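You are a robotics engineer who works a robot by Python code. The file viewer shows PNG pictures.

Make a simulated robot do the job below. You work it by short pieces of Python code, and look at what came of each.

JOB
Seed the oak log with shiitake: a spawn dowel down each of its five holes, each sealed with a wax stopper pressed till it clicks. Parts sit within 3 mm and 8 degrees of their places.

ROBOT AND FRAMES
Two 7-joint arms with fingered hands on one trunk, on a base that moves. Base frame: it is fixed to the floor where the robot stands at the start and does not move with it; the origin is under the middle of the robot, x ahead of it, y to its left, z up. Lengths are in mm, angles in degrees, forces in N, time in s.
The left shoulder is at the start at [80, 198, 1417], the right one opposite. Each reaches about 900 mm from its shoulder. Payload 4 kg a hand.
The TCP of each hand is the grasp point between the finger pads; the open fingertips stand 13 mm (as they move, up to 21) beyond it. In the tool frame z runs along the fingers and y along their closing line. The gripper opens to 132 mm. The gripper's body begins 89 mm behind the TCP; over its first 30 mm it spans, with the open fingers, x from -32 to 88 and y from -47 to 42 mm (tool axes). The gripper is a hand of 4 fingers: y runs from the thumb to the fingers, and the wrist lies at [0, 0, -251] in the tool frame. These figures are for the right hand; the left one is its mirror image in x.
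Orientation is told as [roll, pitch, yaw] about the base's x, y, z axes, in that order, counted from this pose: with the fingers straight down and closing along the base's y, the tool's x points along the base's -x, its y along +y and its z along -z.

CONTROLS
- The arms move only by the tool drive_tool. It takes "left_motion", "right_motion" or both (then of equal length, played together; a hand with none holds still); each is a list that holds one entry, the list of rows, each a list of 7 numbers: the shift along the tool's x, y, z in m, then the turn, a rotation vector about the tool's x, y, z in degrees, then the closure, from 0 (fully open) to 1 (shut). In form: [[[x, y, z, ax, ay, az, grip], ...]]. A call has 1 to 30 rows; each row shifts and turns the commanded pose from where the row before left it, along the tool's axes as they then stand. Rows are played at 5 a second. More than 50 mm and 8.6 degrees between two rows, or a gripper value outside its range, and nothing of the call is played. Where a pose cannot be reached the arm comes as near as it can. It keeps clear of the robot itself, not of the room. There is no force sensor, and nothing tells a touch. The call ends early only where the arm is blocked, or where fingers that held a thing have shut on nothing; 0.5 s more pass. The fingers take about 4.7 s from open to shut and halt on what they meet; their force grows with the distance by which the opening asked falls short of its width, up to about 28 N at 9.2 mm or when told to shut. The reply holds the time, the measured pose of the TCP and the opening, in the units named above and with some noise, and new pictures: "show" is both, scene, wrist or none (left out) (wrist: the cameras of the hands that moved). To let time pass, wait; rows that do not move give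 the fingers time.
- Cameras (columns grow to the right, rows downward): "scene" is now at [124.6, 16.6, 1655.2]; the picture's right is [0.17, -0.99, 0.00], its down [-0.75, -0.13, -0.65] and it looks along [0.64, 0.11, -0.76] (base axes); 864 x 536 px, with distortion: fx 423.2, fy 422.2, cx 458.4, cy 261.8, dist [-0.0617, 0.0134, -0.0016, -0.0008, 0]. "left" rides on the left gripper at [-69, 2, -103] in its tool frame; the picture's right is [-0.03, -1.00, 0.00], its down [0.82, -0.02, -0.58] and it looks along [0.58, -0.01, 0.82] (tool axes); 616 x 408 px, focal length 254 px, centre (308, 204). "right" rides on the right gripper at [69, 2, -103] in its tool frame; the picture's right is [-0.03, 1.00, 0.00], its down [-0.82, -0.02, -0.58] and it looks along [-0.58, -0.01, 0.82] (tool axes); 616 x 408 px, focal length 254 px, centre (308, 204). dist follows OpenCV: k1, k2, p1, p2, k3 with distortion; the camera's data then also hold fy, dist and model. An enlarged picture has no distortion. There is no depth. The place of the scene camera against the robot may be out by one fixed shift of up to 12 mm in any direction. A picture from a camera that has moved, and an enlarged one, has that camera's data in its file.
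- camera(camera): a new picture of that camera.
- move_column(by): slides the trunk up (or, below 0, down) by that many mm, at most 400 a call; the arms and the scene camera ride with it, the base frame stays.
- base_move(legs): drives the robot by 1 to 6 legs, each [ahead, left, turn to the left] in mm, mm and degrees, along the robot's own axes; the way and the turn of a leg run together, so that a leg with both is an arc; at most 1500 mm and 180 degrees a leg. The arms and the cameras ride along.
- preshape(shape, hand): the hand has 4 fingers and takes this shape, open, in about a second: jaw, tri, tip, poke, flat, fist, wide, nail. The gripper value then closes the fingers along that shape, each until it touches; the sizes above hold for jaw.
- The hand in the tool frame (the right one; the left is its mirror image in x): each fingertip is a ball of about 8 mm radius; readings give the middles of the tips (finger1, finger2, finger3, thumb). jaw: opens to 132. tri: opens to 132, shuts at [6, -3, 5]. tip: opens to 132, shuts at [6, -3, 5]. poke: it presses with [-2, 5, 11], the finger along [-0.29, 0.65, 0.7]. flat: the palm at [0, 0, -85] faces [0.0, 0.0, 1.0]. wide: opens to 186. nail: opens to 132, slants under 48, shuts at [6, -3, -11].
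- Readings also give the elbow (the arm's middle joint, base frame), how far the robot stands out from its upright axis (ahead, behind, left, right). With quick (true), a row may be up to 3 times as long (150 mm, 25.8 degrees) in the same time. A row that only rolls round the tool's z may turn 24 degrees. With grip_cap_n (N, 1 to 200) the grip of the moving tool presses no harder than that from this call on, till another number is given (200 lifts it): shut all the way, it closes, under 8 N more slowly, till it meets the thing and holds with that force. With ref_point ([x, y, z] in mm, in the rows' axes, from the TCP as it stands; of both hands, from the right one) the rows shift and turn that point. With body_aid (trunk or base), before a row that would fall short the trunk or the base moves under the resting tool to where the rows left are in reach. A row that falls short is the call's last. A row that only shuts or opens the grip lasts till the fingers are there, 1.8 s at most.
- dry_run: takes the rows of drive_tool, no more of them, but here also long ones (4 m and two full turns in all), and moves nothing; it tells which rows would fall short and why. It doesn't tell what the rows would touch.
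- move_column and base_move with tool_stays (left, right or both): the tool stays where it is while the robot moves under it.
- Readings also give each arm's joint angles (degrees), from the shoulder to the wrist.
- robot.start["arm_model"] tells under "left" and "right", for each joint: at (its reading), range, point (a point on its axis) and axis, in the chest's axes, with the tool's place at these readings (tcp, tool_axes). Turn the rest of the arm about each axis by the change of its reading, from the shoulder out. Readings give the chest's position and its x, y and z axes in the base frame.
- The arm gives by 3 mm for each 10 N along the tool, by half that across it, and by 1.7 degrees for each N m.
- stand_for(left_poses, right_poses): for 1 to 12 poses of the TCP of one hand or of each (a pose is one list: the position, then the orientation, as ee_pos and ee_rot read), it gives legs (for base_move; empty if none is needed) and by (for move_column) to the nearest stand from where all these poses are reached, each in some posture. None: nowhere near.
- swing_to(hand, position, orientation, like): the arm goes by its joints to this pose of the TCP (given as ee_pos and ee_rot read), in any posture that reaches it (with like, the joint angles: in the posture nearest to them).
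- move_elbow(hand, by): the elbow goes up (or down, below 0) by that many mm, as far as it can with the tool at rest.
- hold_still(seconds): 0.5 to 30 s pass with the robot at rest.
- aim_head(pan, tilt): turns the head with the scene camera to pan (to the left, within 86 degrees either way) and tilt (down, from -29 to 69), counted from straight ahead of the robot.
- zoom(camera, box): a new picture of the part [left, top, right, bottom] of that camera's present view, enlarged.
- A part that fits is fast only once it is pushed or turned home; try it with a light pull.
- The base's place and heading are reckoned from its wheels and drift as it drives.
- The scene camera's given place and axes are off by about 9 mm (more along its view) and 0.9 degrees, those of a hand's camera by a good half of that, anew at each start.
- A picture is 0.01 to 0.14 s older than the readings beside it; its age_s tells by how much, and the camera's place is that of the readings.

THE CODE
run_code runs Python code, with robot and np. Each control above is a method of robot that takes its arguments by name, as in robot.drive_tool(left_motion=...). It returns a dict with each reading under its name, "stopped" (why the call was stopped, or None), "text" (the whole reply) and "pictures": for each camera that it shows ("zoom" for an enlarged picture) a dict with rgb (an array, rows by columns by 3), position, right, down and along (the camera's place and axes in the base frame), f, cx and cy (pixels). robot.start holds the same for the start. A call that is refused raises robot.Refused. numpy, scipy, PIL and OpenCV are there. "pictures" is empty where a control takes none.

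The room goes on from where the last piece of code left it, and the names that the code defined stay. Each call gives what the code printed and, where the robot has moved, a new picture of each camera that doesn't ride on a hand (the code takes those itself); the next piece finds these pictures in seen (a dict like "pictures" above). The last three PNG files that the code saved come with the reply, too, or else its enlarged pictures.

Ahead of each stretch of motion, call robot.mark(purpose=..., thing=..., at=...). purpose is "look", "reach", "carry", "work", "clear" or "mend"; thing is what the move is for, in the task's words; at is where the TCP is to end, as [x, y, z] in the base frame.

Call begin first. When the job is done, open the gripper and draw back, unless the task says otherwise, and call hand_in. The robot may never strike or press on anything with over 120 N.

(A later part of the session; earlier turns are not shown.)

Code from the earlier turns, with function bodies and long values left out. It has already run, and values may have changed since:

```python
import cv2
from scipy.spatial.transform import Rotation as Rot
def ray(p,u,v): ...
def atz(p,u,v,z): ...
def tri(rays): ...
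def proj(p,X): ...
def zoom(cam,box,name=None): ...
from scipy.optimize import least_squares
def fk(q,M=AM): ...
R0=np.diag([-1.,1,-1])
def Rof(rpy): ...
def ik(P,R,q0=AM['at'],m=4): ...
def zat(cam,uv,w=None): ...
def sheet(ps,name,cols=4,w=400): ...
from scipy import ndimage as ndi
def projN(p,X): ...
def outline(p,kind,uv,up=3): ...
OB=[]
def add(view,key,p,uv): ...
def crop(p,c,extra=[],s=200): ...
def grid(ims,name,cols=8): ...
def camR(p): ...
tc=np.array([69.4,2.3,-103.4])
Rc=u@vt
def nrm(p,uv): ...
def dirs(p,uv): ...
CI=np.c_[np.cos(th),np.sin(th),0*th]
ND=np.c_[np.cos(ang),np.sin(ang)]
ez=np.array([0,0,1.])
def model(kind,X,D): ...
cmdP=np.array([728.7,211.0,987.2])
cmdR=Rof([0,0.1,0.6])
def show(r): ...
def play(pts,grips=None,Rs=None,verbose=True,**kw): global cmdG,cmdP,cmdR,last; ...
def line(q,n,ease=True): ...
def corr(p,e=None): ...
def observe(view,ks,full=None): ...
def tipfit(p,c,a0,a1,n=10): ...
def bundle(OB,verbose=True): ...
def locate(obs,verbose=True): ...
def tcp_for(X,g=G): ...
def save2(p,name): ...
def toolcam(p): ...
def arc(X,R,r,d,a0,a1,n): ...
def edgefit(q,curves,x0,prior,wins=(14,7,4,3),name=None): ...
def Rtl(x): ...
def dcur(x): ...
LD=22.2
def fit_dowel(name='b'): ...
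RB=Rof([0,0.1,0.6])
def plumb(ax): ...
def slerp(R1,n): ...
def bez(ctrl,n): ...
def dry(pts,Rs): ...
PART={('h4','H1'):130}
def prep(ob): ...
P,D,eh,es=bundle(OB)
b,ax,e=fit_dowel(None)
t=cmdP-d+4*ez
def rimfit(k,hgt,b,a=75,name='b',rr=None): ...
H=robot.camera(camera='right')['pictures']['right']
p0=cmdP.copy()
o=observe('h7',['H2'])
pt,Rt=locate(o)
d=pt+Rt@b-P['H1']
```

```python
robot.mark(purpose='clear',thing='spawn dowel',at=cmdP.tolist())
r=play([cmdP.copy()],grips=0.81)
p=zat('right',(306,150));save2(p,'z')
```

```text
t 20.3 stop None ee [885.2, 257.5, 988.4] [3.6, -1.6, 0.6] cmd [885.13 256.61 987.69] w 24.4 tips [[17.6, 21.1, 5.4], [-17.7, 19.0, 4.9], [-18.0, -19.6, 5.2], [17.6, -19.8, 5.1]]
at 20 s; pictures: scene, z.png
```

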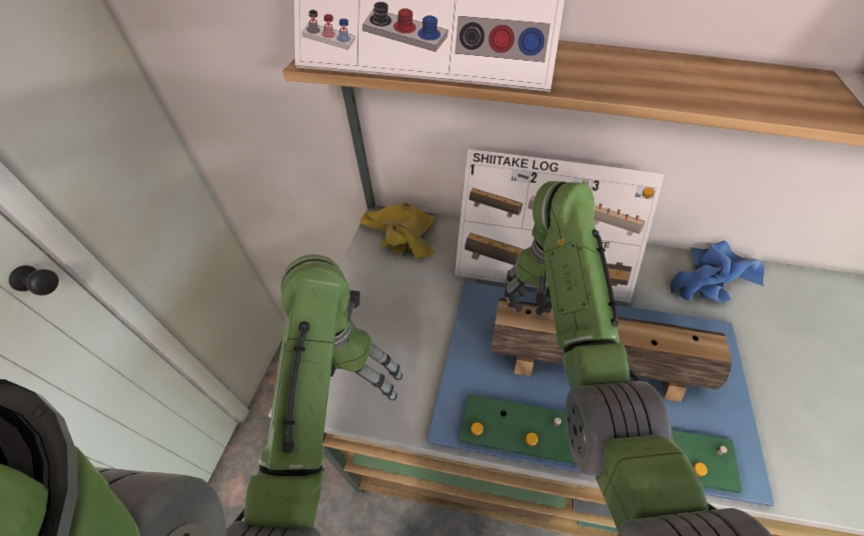

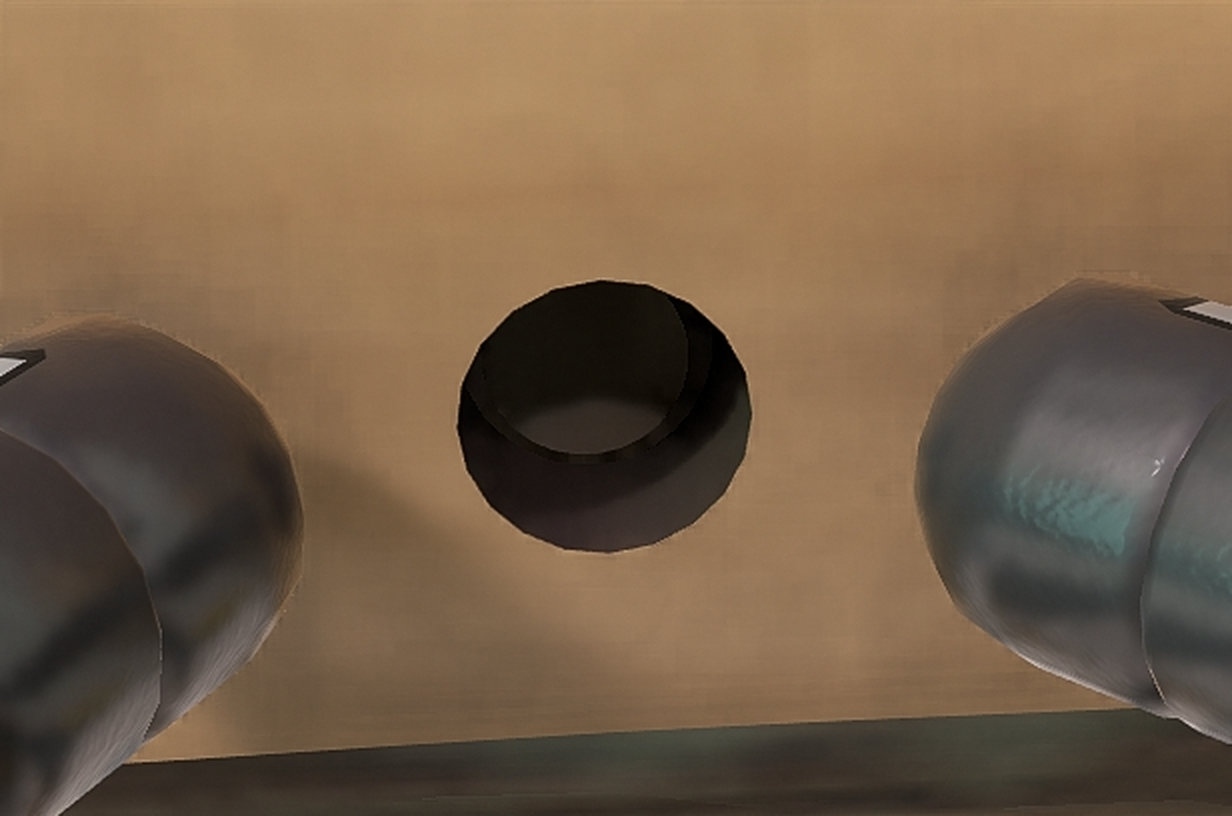

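```python
nv=[10]
def view():
    nv[0]+=1;return 'h%d'%nv[0]
def depth(k,name='d'):
    o=observe(view(),[k]);pt,Rt=locate(o,False);q=toolcam(o[0][2]);q['rgb']=np.clip(q['rgb'].astype(float)*4,0,255).astype(np.uint8)
    X=Rt.T@(P[k]-pt);Rw=Rt.T@R0
    cur=lambda x:[arc(X+Rt.T@np.r_[x[:2],-x[2]],Rw,D['rd']-D['cd'],0,100,240,30)]
    x,e=edgefit(q,cur,[0,0,8],lambda x:x[:2]/.3,wins=(5,4,3),name=name);print(k,'dowel top below rim',x,round(e,2))
depth('H1')
def clearance(pts,low=13):
    m=1e9;pp=np.array([cmdP]+list(pts))
    for a,b_ in zip(pp[2:-1],pp[3:]):
        for s in np.linspace(0,1,5):
            q=a+(b_-a)*s
            for dx in(-26,0,26):
                x,z=q[0]+dx,q[2]-low;m=min(m,max(np.hypot(x-856,z-925)-62,z-971.5))
    return m
def reach(k,dz,g,grip,n=14):
    t=P[k]-dz*ez-RB@g-offR
    pts=bez([cmdP+[5,0,55],[t[0]-10,t[1],1075],[t[0],t[1],1000],t+40*ez,t],n)
    assert clearance(pts)>12,clearance(pts)
    robot.mark(purpose='reach',thing='spawn dowel' if k[0]=='D' else 'wax stopper',at=t.tolist())
    play(pts,grips=grip,Rs=slerp(RB,n-3)+[RB]*3)
offR=np.array([-1.1,-0.3,-0.3]);GD=np.array([18.2,1.1,5])
reach('D2',4.0,GD,0.81)
o=observe(view(),['S2','S3','D2']);pt,Rt=locate(o);print('dowel top in tool',Rt.T@(P['D2']-pt))
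save2(zat('right',(304,160),150),'z')
```

```text
H1 dowel top below rim [ 0.05 -0.54  6.87] 0.16
t 23.4 stop None ee [713.5, 176.7, 888.5] [0.0, 0.1, 0.6] cmd [715.32 175.46 889.43] w 25.3 tips [[17.6, 21.1, 5.4], [-18.3, 20.0, 5.4], [-17.9, -20.1, 5.1], [17.6, -19.8, 5.1]]
loc ['S2', 'S3', 'D2'] tool [713.13 175.18 888.88] -cmd [-2.19 -0.28 -0.55] rot [0.02 0.22 0.64] rms 0.88
dowel top in tool [17.12  1.08  0.79]
at 23 s; pictures: scene, d.png, z.png
```

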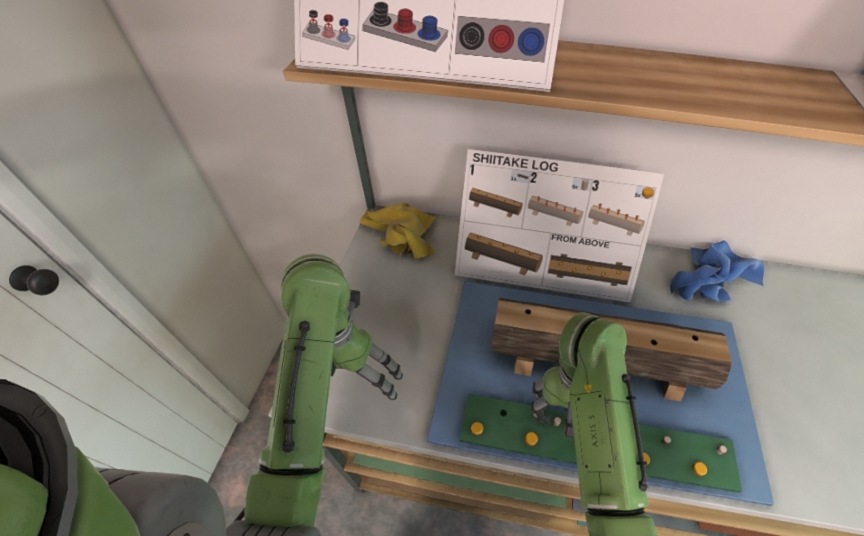

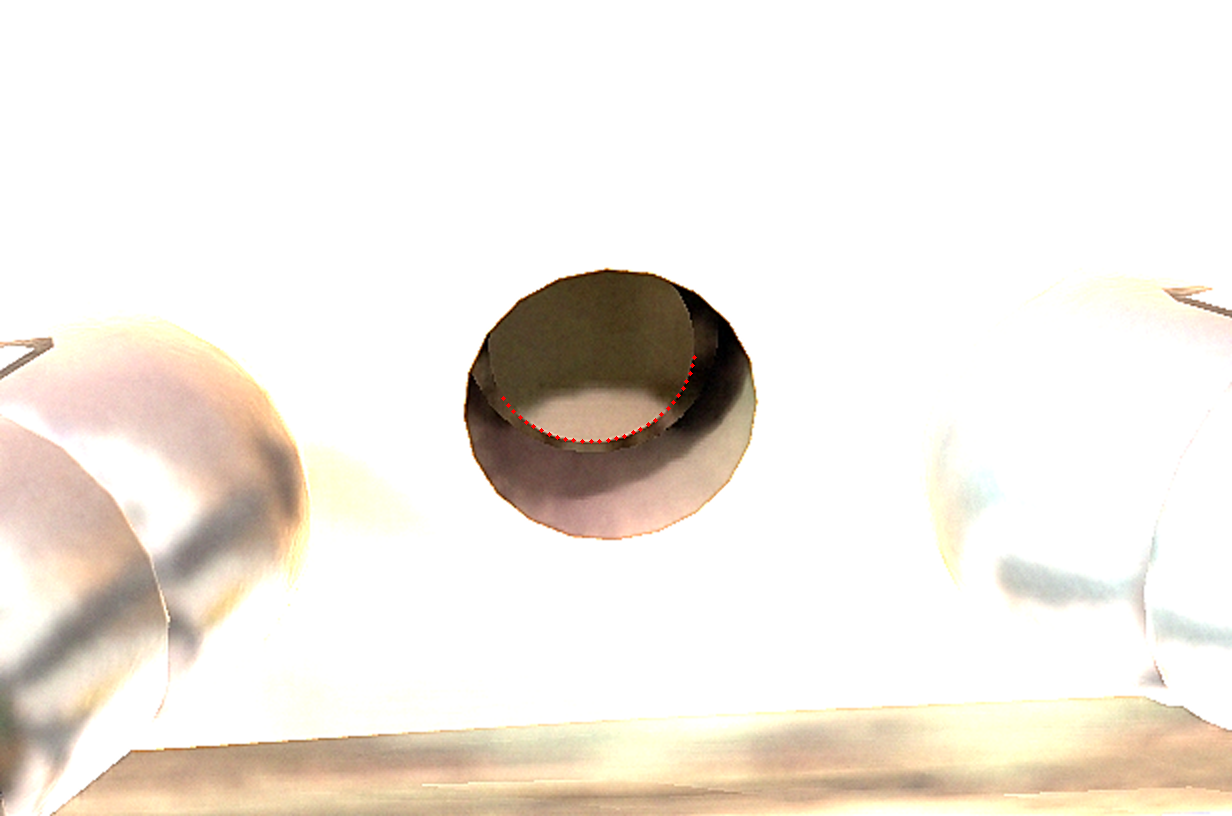

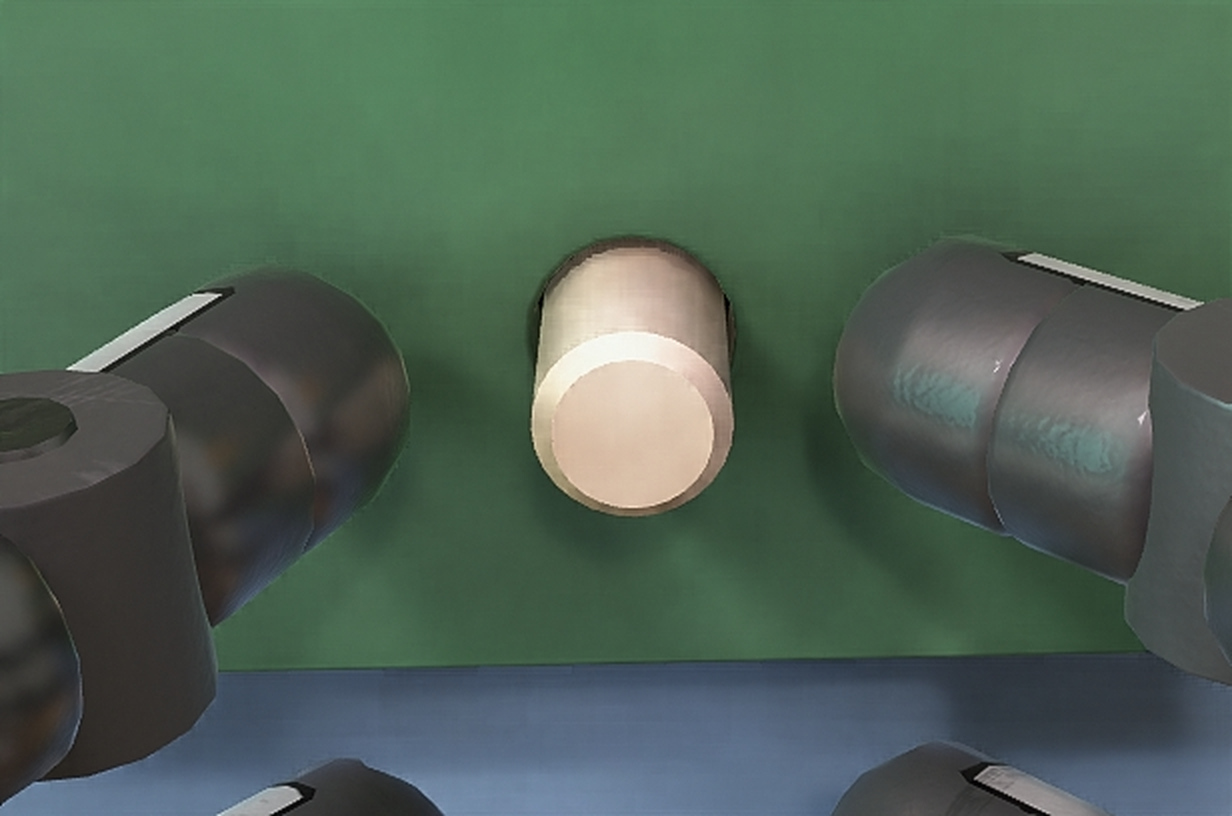

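```python
def grasp(k,g,dz,cap,pre,pt,Rt):
    d=Rt@(Rt.T@(P[k]-dz*ez-pt)-g);print('corr',d);assert np.linalg.norm(d)<3.5
    t=cmdP+d*0.9
    r=play([t,t],grips=[pre,1.0],grip_cap_n=cap)
    f=np.array(r['right_fingertips']);gap=f[0,1]-f[3,1]-16;print('gap',gap);return gap
offH=np.array([-1,-0.6,-1.2])
def carry(k,b,hov=33,n=15,thing='spawn dowel'):
    t=P[k]+hov*ez-cmdR@b-offH;p0=cmdP.copy()
    robot.mark(purpose='carry',thing=thing,at=(t-(hov+8)*ez).tolist())
    pts=bez([p0+60*ez,p0+120*ez,[p0[0]-10,p0[1],t[2]+45],[t[0]-50,t[1],t[2]+15],t],n)
    assert clearance(pts,b[2])>12,clearance(pts,b[2])
    play(pts)
gap=grasp('D2',GD,4.0,8,0.84,pt,Rt)
save2(zat('right',(306,150)),'z')
assert 4<gap<13
carry('H2',np.array([17.5,0.8,23.3]))
b,ax,e=fit_dowel()
v=view();PART[v,'H2']=125;o=observe(v,['H1','H2','H3','H4']);grid([crop(x[2],x[3]) for x in o],'a',5)
pt,Rt=locate(o);print('bottom - hole',pt+Rt@b-P['H2'],'axis',Rt@ax)
```

```text
corr [ 1.1  -0.01  0.21]
t 25.5 stop None ee [714.2, 174.7, 887.7] [0.0, 0.1, 0.6] cmd [716.31 175.46 889.61] w 5.7 tips [[18.0, 12.6, 5.3], [-17.9, 6.9, 4.1], [-17.7, -5.7, 4.9], [17.4, -13.2, 4.8]]
gap 9.799999999999997
t 28.8 stop None ee [861.6, 177.4, 1028.2] [0.0, 0.4, 0.6] cmd [ 862.4   177.84 1028.79] w 6.3 tips [[17.2, 11.4, 4.9], [-17.8, 6.2, 4.2], [-17.8, -5.1, 3.9], [17.5, -12.1, 6.2]]
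dowel [19.32 -1.38  0.5  -6.54 -2.38 22.2 ] err 0.07 bottom [18.4   1.15 22.53]
loc ['H1', 'H2', 'H3', 'H4'] tool [ 861.94  177.97 1028.55] -cmd [-0.46  0.13 -0.24] rot [-0.    0.47  0.62] rms 0.26
bottom - hole [-0.51  1.06 34.85] axis [ 0.03  0.11 -0.99]
at 29 s; pictures: scene, z.png, b.png, a.png
```

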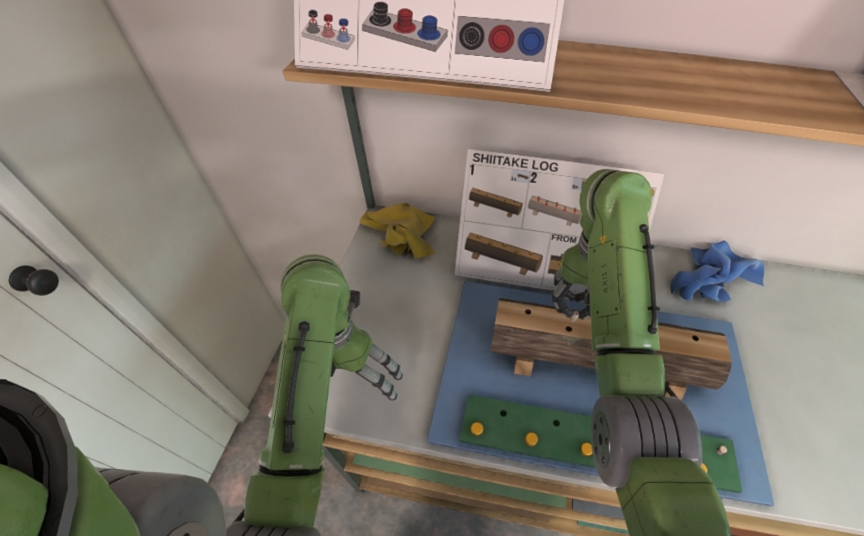

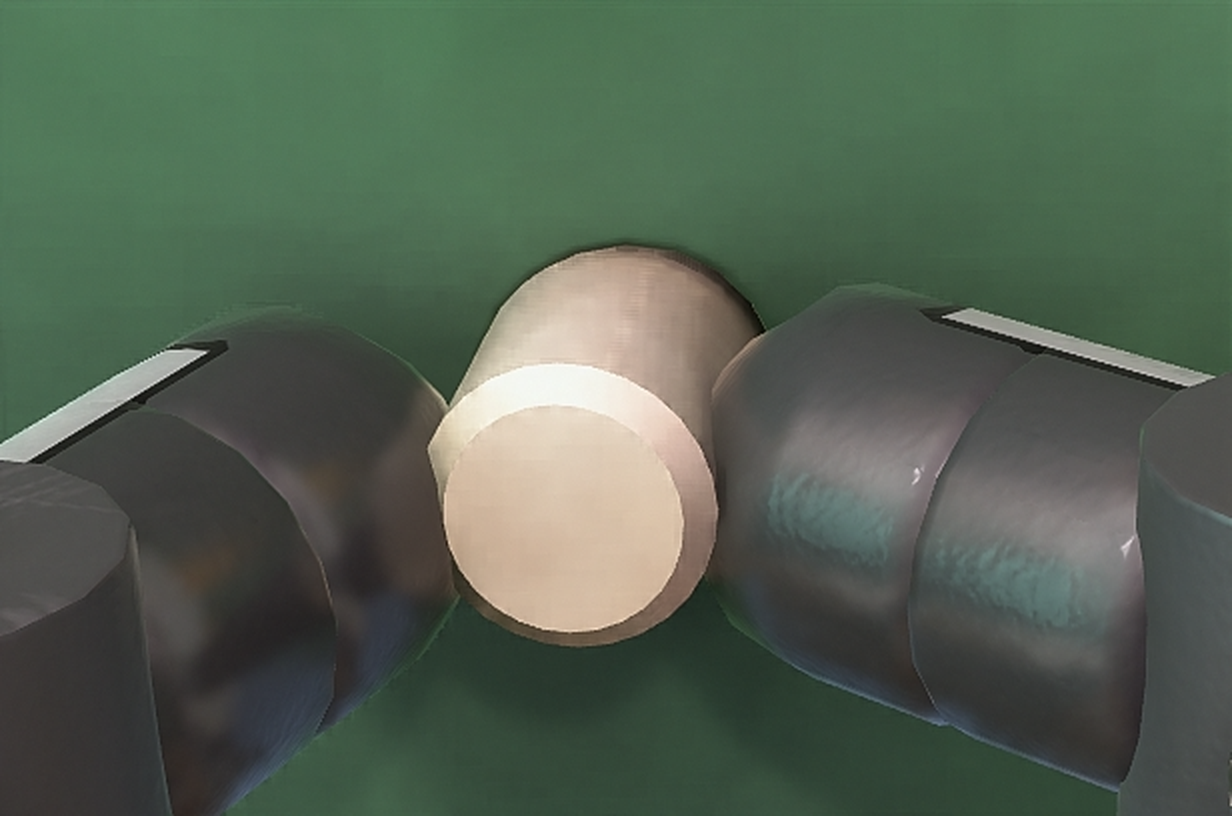

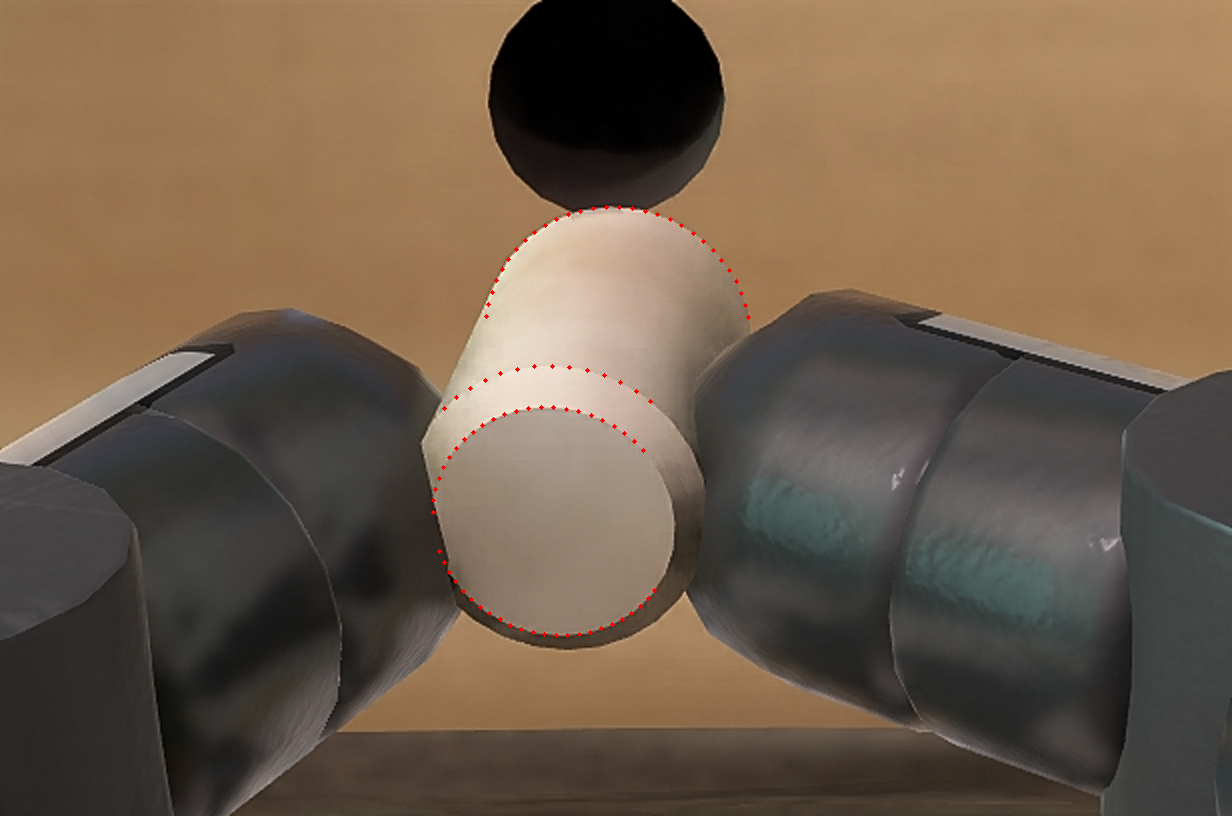

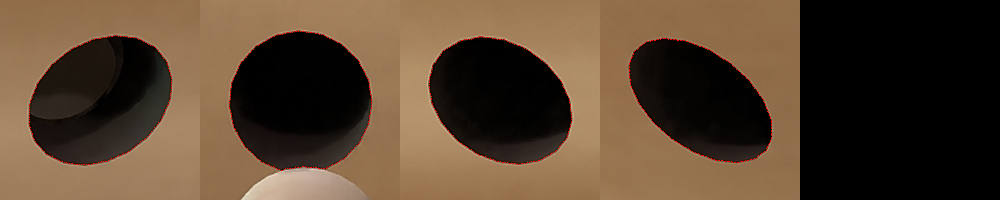

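```python
def lower(k,b,ax,pt,Rt,h=2.5,n=6):
    R1=plumb(ax);of=0.5*(pt-cmdP)+0.5*offH
    t=P[k]+h*ez-R1@b-of
    play(line(t,n),Rs=slerp(R1,n-2)+[R1]*2)
def at_mouth(k,b,ang=65):
    i=int(k[1]);v=view();PART[v,k]=ang
    o=observe(v,['H%d'%j for j in(i-1,i+1) if 1<=j<=5 and 'H%d'%j not in sealed])
    p=zat('right',(306,150));uv=projN(corr(p),P[k]-[5.8,0,0]);add(v,k,p,uv);o=o+[OB[-1]]
    grid([crop(x[2],x[3]) for x in o],'a',5)
    pt,Rt=locate(o);d=pt+Rt@b-P[k];print('end - hole',d);return d
sealed=set()
lower('H2',b,ax,pt,Rt)
b,ax,e=fit_dowel()
d=at_mouth('H2',b);print(cmdR@ax)
```

```text
t 30.5 stop None ee [862.9, 180.0, 994.3] [-6.8, 2.3, 0.4] cmd [863.93 179.67 996.23] w 6.3 tips [[17.2, 11.4, 4.9], [-17.8, 6.2, 4.2], [-17.8, -5.1, 3.9], [17.5, -12.1, 6.2]]
dowel [19.32 -1.37  0.49 -6.55 -2.32 22.19] err 0.05 bottom [18.43  1.16 22.52]
cut h14 H1
cut h14 H2
loc ['H3', 'H3'] tool [862.2  180.19 996.88] -cmd [-1.73  0.51  0.64] rot [-6.62  2.4   0.44] rms 2.06
end - hole [-1.    0.74  3.84]
[-0.  0. -1.]
at 30 s; pictures: scene, b.png, a.png
```

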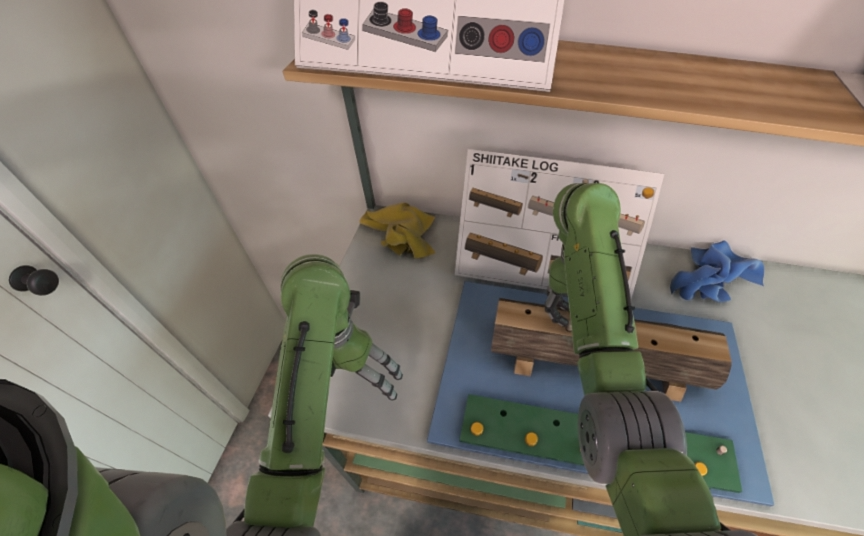

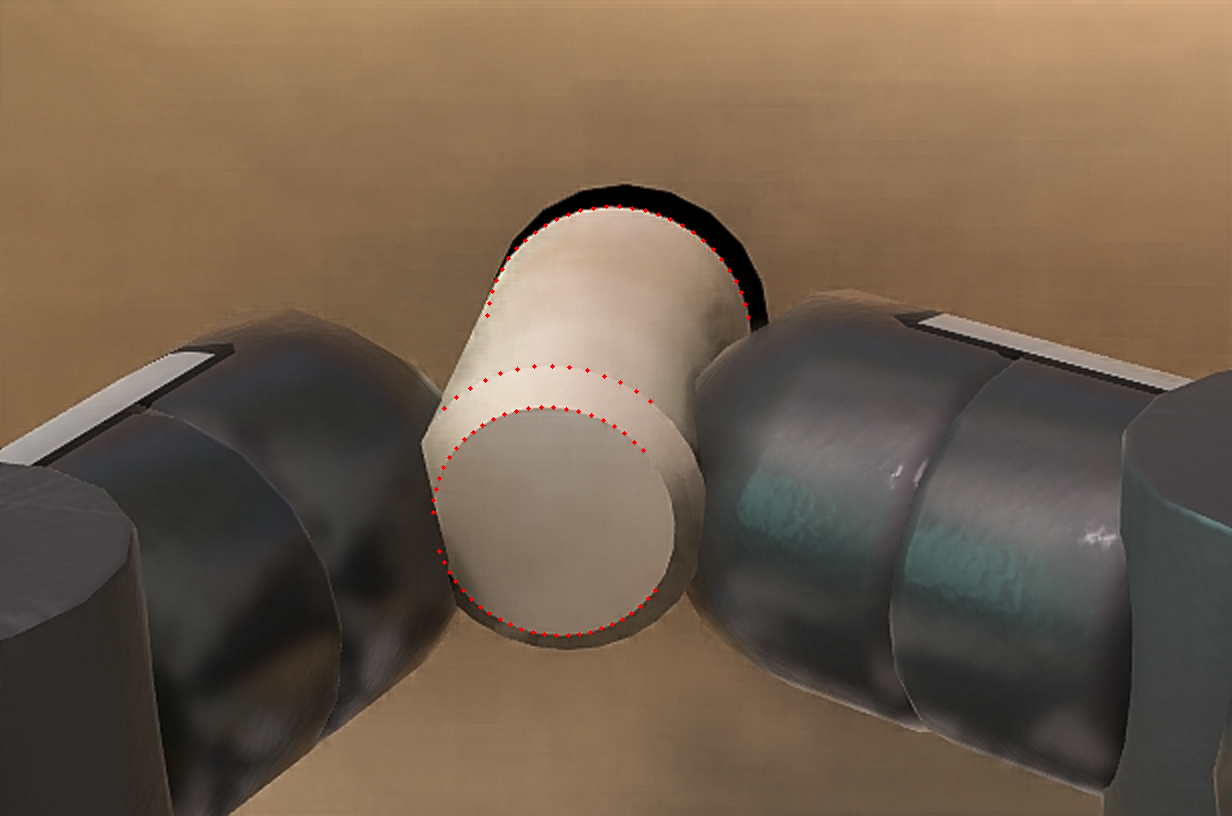

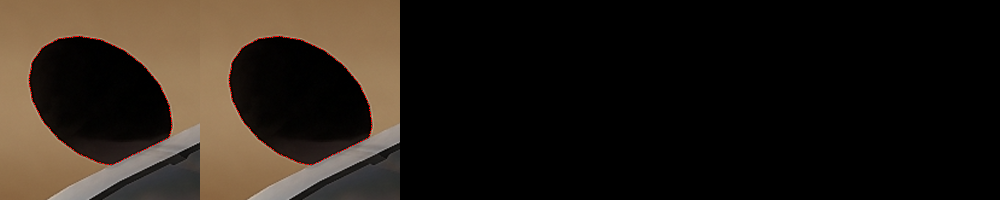

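```python
OB=[o for o in OB if o[0]!='h14']
def rims(ks,name='a',extra=[]):
    "tool pose from visible rim edges of holes (and outlines in extra)"
    full=robot.camera(camera='right')['pictures']['right'];ps=[]
    for k in ks:
        uv=projN(corr(full),P[k])
        if 10<uv[0]<606 and 10<uv[1]<398: ps.append((k,zat('right',uv)))
    PR=[prep(o) for o in extra]
    Rh=Rot.from_rotvec(np.radians(eh[3:])).as_matrix();o0=full['position'];Rq=camR(full)
    def cam(x,p):
        R=Rot.from_rotvec(np.radians(x[3:])).as_matrix()@Rq;q=dict(p);q['position']=o0+x[:3]+R@eh[:3];q['right'],q['down'],q['along']=(R@Rh).T;return q
    x=np.zeros(6);ims=[cv2.GaussianBlur(p['rgb'].astype(np.float32),(0,0),0.7) for k,p in ps]
    for w in (24,8,3):
        E=[]
        for (k,p),im in zip(ps,ims):
            q=cam(x,p);X=P[k]+D['rh']*CI;uv=projN(q,X);t=np.roll(uv,-1,0)-np.roll(uv,1,0);n=np.c_[t[:,1],-t[:,0]];n/=np.linalg.norm(n,axis=1)[:,None]
            n*=np.sign(((uv-uv.mean(0))*n).sum(1))[:,None]
            s=np.arange(-w-6,w+6.01,.25);pp=uv[:,None]+n[:,None]*s[None,:,None]
            v=np.stack([ndi.map_coordinates(im[...,j],[pp[...,1]-.5,pp[...,0]-.5],order=1,mode='nearest') for j in range(3)],-1)
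            sel=[];e=[]
            for i in range(len(uv)):
                R_,B_=v[i,:,0],v[i,:,2];j=np.arange(24,len(s)-24)
                out=R_[j+14];ok=(R_[j-9]<0.3*out)&(out>60)&(out>1.5*B_[j+14])&(R_[j+22]>1.5*B_[j+22])&(R_[j]<=0.62*out)&(R_[j+1]>0.62*out)
                if ok.any():
                    jj=j[ok][np.argmin(np.abs(s[j[ok]]))];sel.append(i);e.append(pp[i,jj])
            E.append((X[sel],np.array(e).reshape(-1,2),n[sel]))
        def f(x):
            res=[((projN(cam(x,p),X)-e)*n).sum(1)/1.5 for (k,p),(X,e,n) in zip(ps,E)]
            q=cam(x,full);R2=np.stack([q['right'],q['down'],q['along']],1)
            for v_,k,o,_,ff,nd,h in PR:
                m=(model(k[0],P[k],D)-q['position'])@R2;res.append((((m[:,:2]/m[:,2:])@nd.T).max(0)-h)*ff/2)
            return np.concatenate(res+[x[:3]/1.2,x[3:]/0.15])
        s_=least_squares(f,x,loss='cauchy' if w<20 else 'soft_l1',f_scale=1.5 if w>3 else .8);x=s_.x
    if name: grid([crop(p,projN(cam(x,p),P[k]+D['rh']*CI),[e[1]],300) for (k,p),e in zip(ps,E)],name,4)
    Rt=Rot.from_rotvec(np.radians(x[3:])).as_matrix()@Rq@Rc.T;pt=o0+x[:3]-Rt@tc
    print('rims',[(k,len(e[0])) for (k,p),e in zip(ps,E)],'tool-cmd',pt-cmdP,'med',np.median(np.abs(s_.fun[:-6])*1.5).round(2))
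    return pt,Rt
pt,Rt=rims(['H1','H2','H3','H4']);d=pt+Rt@b-P['H2'];print(d)
```

```text
rims [('H1', 40), ('H2', 39), ('H3', 74), ('H4', 82)] tool-cmd [-1.41 -0.15 -0.54] med 0.25
[-0.68 -0.01  2.67]
at 30 s; pictures: a.png
```

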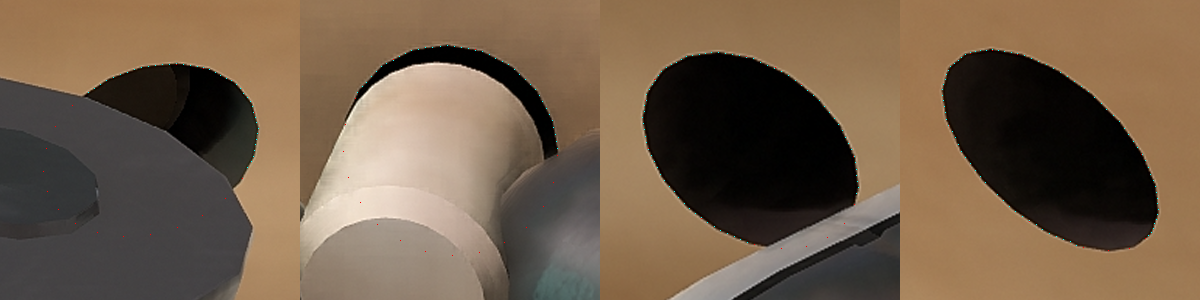

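```python
def near(k): 
    i=int(k[1]);return ['H%d'%j for j in range(max(1,i-2),min(5,i+2)+1) if 'H%d'%j not in sealed]
def insert_dowel(k,b,ax,d):
    assert np.linalg.norm(d[:2])<1.8
    low=min((cmdR@(np.array([x,y,5.])-b))[2]-8 for x in(-18,18) for y in(-16,16))
    dep=min(low-0.5,8.5);print('depth',dep)
    p0=cmdP.copy();c=np.r_[-0.65*d[:2],0];tot=d[2]+dep
    play([p0+c-ez*tot*s for s in(.15,.33,.55,.8,1)])
    pt,Rt=rims(near(k),None);q=toolcam(zat('right',(306,150)))
    top=b-ax*LD
    Rw=Rot.from_rotvec(np.cross(ez,ax)).as_matrix()
    x,e=edgefit(q,lambda x:[arc(x,Rw,D['rd']-D['cd'],0,-60,60,24),arc(x,Rw,D['rd']-D['cd'],0,120,240,24)],top,lambda x:(x-top)/3,name='b')
    dd=pt+Rt@x-P[k];print('top slip',x-top,'top - hole',dd);return dd
def release(k):
    robot.mark(purpose='clear',thing='spawn dowel',at=cmdP.tolist())
    play([cmdP.copy()],grips=0.81);depth(k)
dd=insert_dowel('H2',b,ax,d)
assert dd[2]<18 and np.linalg.norm(dd[:2])<2.5
release('H2')
```

```text
depth 5.627753913573239
t 31.8 stop None ee [863.6, 178.9, 988.0] [-6.8, 2.3, 0.4] cmd [864.37 179.68 987.94] w 6.3 tips [[17.2, 11.4, 4.9], [-17.8, 6.2, 4.2], [-17.8, -5.1, 3.9], [17.5, -12.1, 6.2]]
rims [('H1', 35), ('H2', 10), ('H3', 70), ('H4', 83)] tool-cmd [-1.05 -0.1  -0.14] med 0.25
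top slip [-0.01 -0.01  0.02] top - hole [ 0.16  0.12 16.96]
t 33.0 stop None ee [863.6, 179.0, 988.1] [-6.7, 2.3, 0.4] cmd [864.37 179.68 987.94] w 23.8 tips [[19.0, 19.6, 5.1], [-17.8, 19.0, 4.6], [-18.0, -19.5, 5.5], [18.0, -20.8, 6.2]]
H2 dowel top below rim [ 0.08 -0.31  7.53] 0.23
at 33 s; pictures: scene, b.png, d.png
```

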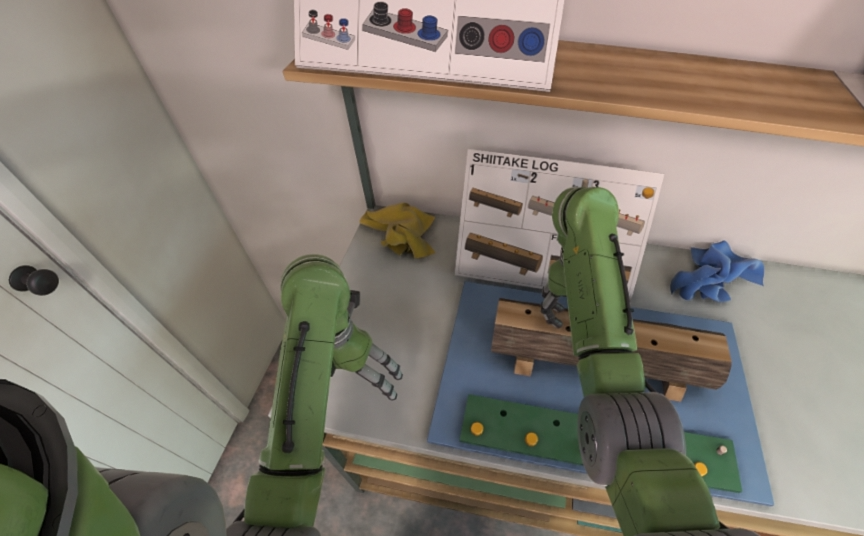

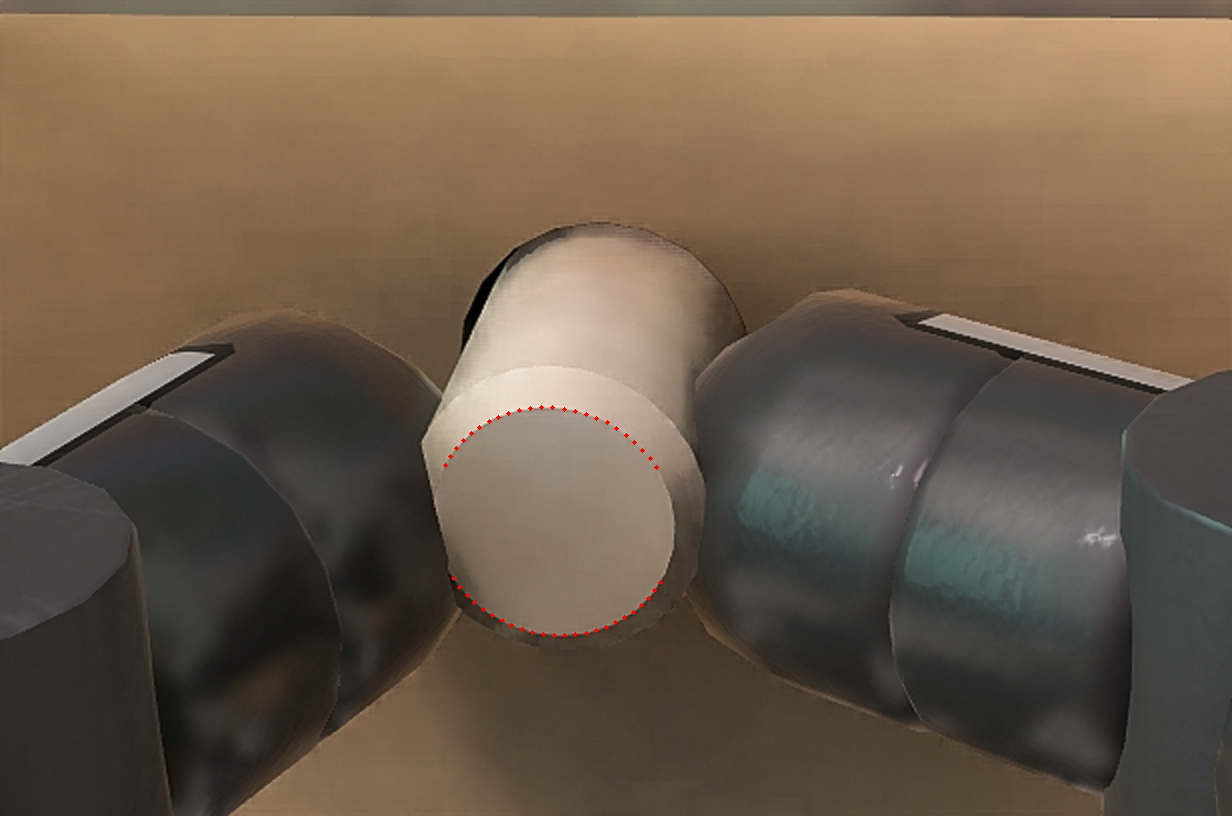

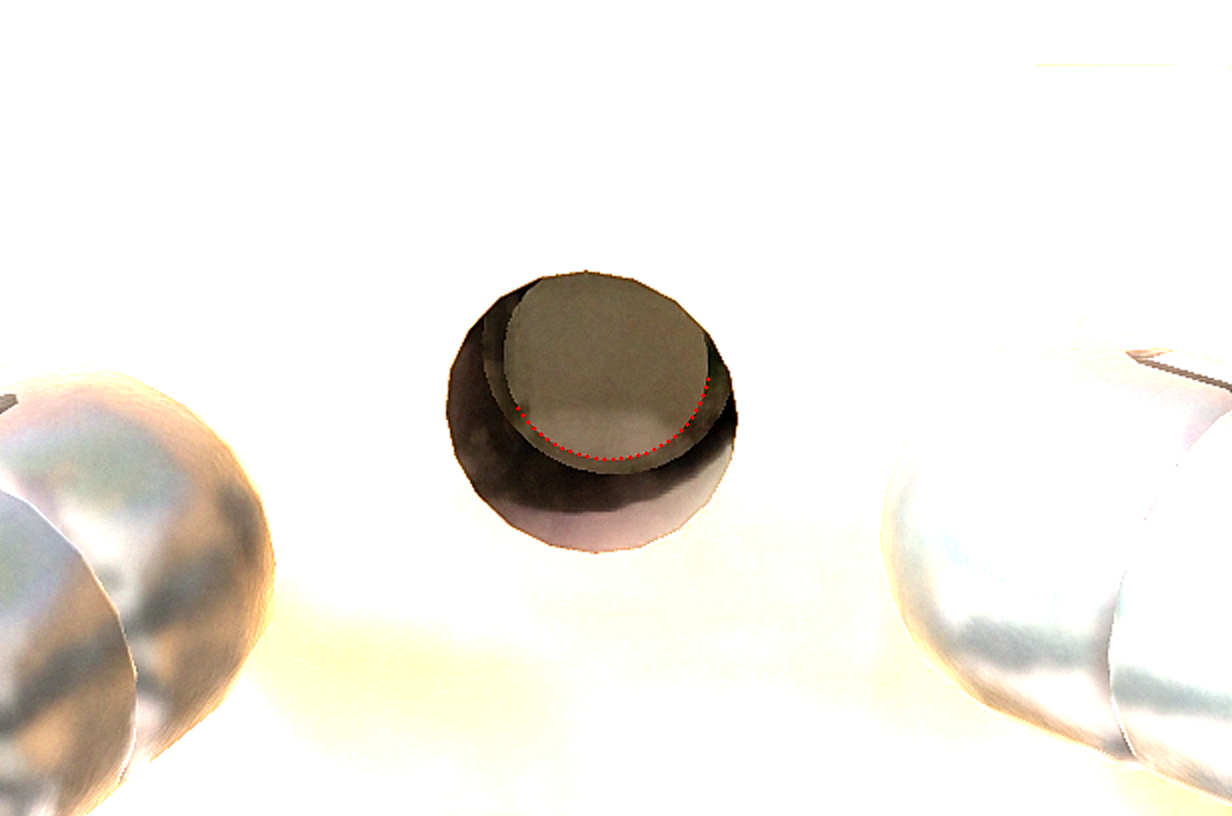

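```python
offR=np.array([-1.5,-0.3,-0.5]);GD=np.array([17.9,0.3,5]);offH=np.array([-1,-0.3,-0.6])
def fetch_dowel(i):
    global b,ax,d
    k='D%d'%i;h='H%d'%i
    reach(k,3.9,GD,0.82)
    o=observe(view(),['S%d'%j for j in(i,i+1) if j<6]+[k]);pt,Rt=locate(o);print('dowel top in tool',Rt.T@(P[k]-pt))
    gap=grasp(k,GD,3.9,8,0.86,pt,Rt)
    assert 4<gap<13
    carry(h,np.array([17.8,0.4,23.1]))
    b,ax,e=fit_dowel();assert e<0.2 and ax[2]>0.98
    pt,Rt=rims(near(h));print('bottom - hole',pt+Rt@b-P[h],'axis',Rt@ax)
    lower(h,b,ax,pt,Rt)
    b,ax,e=fit_dowel();assert e<0.2
    pt,Rt=rims(near(h));d=pt+Rt@b-P[h];print('bottom - hole',d,'axis',Rt@ax)
fetch_dowel(3)
```

```text
t 36.2 stop None ee [714.3, 75.3, 890.2] [-0.4, 0.1, 0.7] cmd [715.58  76.21 889.73] w 23.0 tips [[19.0, 19.6, 5.1], [-18.1, 20.0, 5.2], [-18.0, -19.5, 5.5], [17.3, -19.7, 6.3]]
loc ['S3', 'S4', 'D3'] tool [714.22  74.68 889.63] -cmd [-1.36 -1.54 -0.1 ] rot [-0.36  0.06  0.73] rms 0.98
dowel top in tool [18.03  1.59  1.48]
corr [-0.14  1.31 -0.39]
t 38.1 stop None ee [714.4, 75.6, 888.2] [-0.4, 0.0, 0.7] cmd [715.46  77.39 889.38] w 5.0 tips [[18.0, 12.1, 4.7], [-17.6, 4.5, 3.7], [-17.9, -6.6, 4.1], [17.9, -10.8, 5.2]]
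gap 6.899999999999999
t 41.6 stop None ee [886.0, 96.6, 1028.8] [0.1, 0.2, 0.8] cmd [ 886.61   97.91 1027.99] w 5.2 tips [[18.0, 12.1, 4.7], [-17.6, 4.5, 3.7], [-17.9, -6.6, 4.1], [17.9, -10.8, 5.2]]
dowel [17.09  0.36  0.48  0.16  0.6  22.2 ] err 0.02 bottom [17.32  0.29 22.69]
rims [('H1', 66), ('H2', 55), ('H3', 71), ('H4', 85), ('H5', 82)] tool-cmd [-1.58 -0.93  0.98] med 0.27
bottom - hole [-0.14 -0.75 35.03] axis [-0.01 -0.   -1.  ]
t 43.3 stop None ee [885.7, 98.1, 996.3] [0.3, -0.4, 0.7] cmd [886.18  98.26 996.46] w 5.2 tips [[18.0, 12.1, 4.7], [-17.6, 4.5, 3.7], [-17.9, -6.6, 4.1], [17.9, -10.8, 5.2]]
dowel [17.14  0.36  0.39  0.16  0.65 22.2 ] err 0.01 bottom [17.39  0.29 22.59]
rims [('H1', 73), ('H2', 55), ('H3', 51), ('H4', 83), ('H5', 79)] tool-cmd [-0.54 -0.32  0.07] med 0.29
bottom - hole [0.61 0.28 2.53] axis [-0.01  0.   -1.  ]
at 43 s; pictures: scene, b.png, a.png
```

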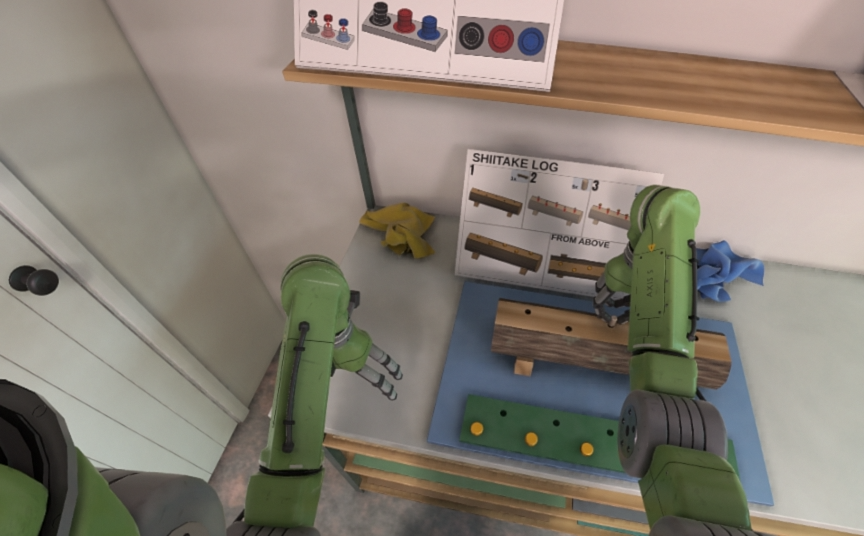

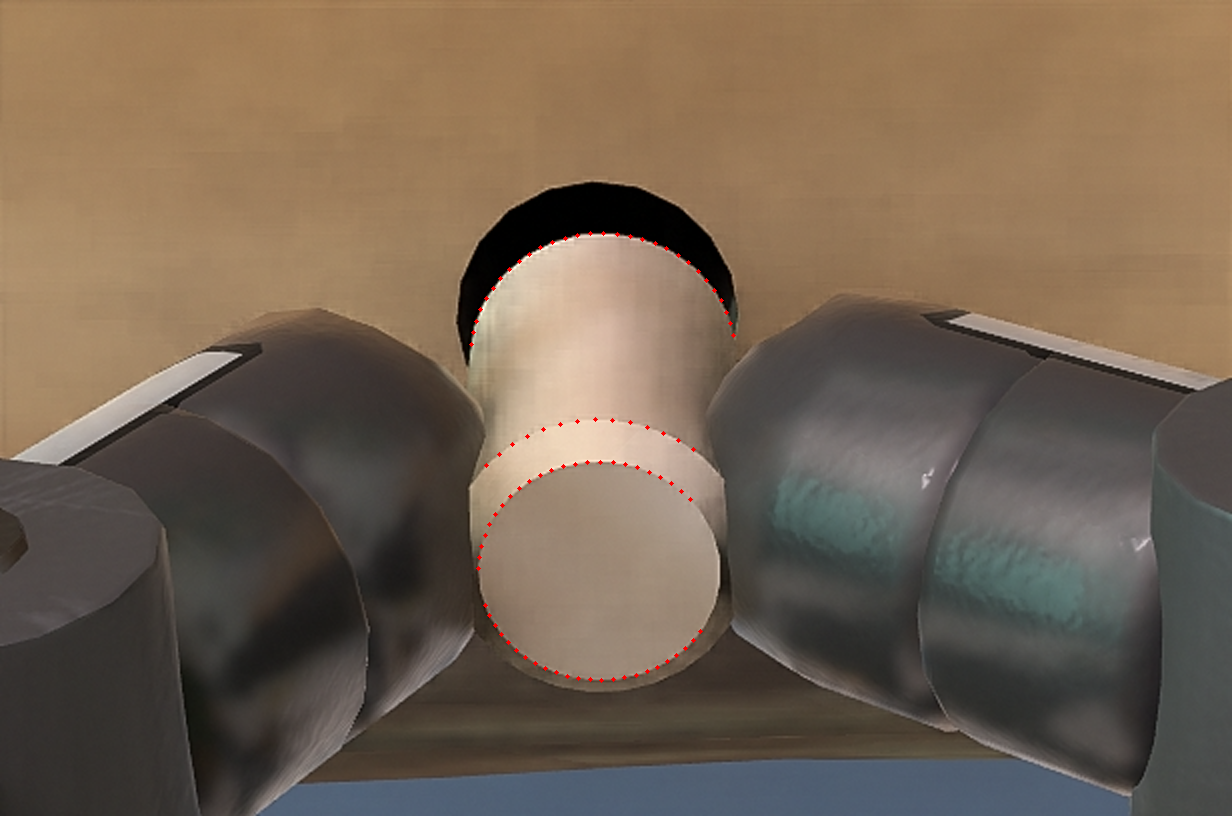

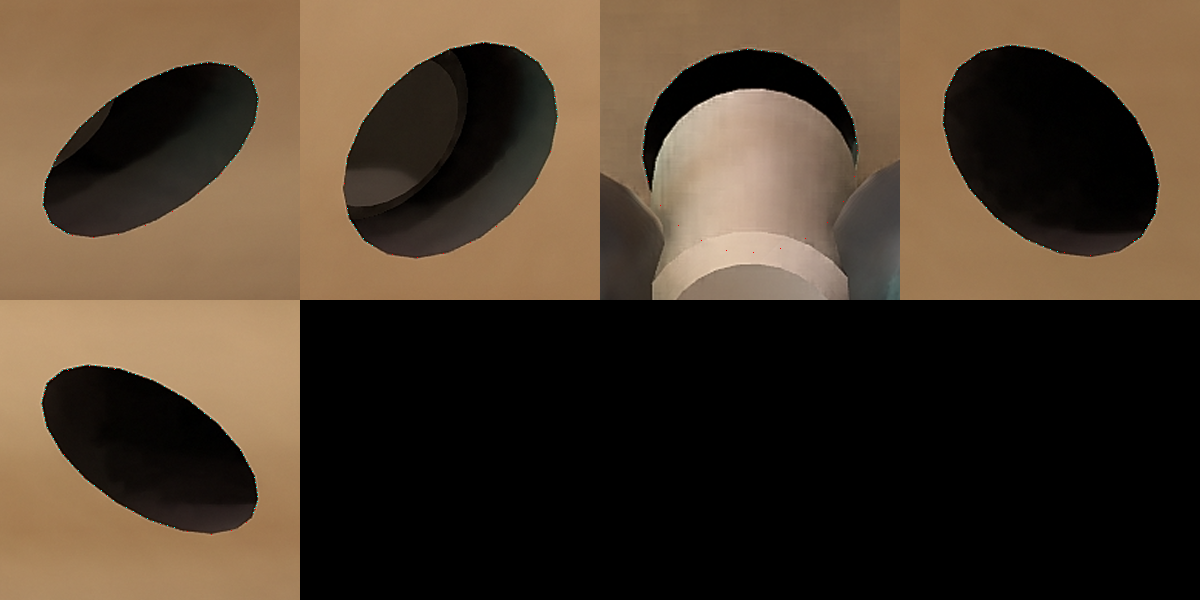

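```python
def depth(k,name='d'):
    pt,Rt=rims(near(k),None);q=toolcam(zat('right',(306,150)));q['rgb']=np.clip(q['rgb'].astype(float)*4,0,255).astype(np.uint8)
    X=Rt.T@(P[k]-pt);Rw=Rt.T@R0
    cur=lambda x:[arc(X+Rt.T@np.r_[x[:2],-x[2]],Rw,D['rd']-D['cd'],0,100,240,30)]
    x,e=edgefit(q,cur,[0,0,7.5],lambda x:x[:2]/.3,wins=(5,4,3),name=name);print(k,'dowel top below rim',x,round(e,2))
    assert e<0.5 and 5.5<x[2]<9.5
dd=insert_dowel('H3',b,ax,d)
assert dd[2]<18 and np.linalg.norm(dd[:2])<2.5
release('H3')
fetch_dowel(4)
```

```text
depth 8.5
t 44.5 stop None ee [884.6, 96.8, 985.5] [0.2, -0.4, 0.7] cmd [885.78  98.08 985.43] w 5.2 tips [[18.0, 12.1, 4.7], [-17.6, 4.5, 3.7], [-17.9, -6.6, 4.1], [17.9, -10.8, 5.2]]
rims [('H2', 55), ('H3', 8), ('H4', 81)] tool-cmd [-0.42 -0.82  0.35] med 0.25
top slip [-0.    0.    0.01] top - hole [ 0.46 -0.43 14.03]
t 45.8 stop None ee [884.7, 96.9, 985.8] [0.3, -0.4, 0.7] cmd [885.78  98.08 985.43] w 25.9 tips [[18.1, 21.0, 5.4], [-17.9, 20.6, 4.6], [-17.7, -20.5, 5.5], [18.1, -20.9, 5.1]]
rims [('H2', 55), ('H3', 63), ('H4', 82)] tool-cmd [-0.35 -0.68  0.53] med 0.24
H3 dowel top below rim [-0.03  0.07  7.21] 0.92
Traceback (most recent call last):
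  File "code31", line 10, in <module>
    release('H3')
    ~~~~~~~^^^^^^
  File "code29", line 17, in release
    play([cmdP.copy()],grips=0.81);depth(k)
                                   ~~~~~^^^
  File "code31", line 7, in depth
    assert e<0.5 and 5.5<x[2]<9.5
           ^^^^^^^^^^^^^^^^^^^^^^
AssertionError
at 46 s; pictures: scene, b.png, d.png
```

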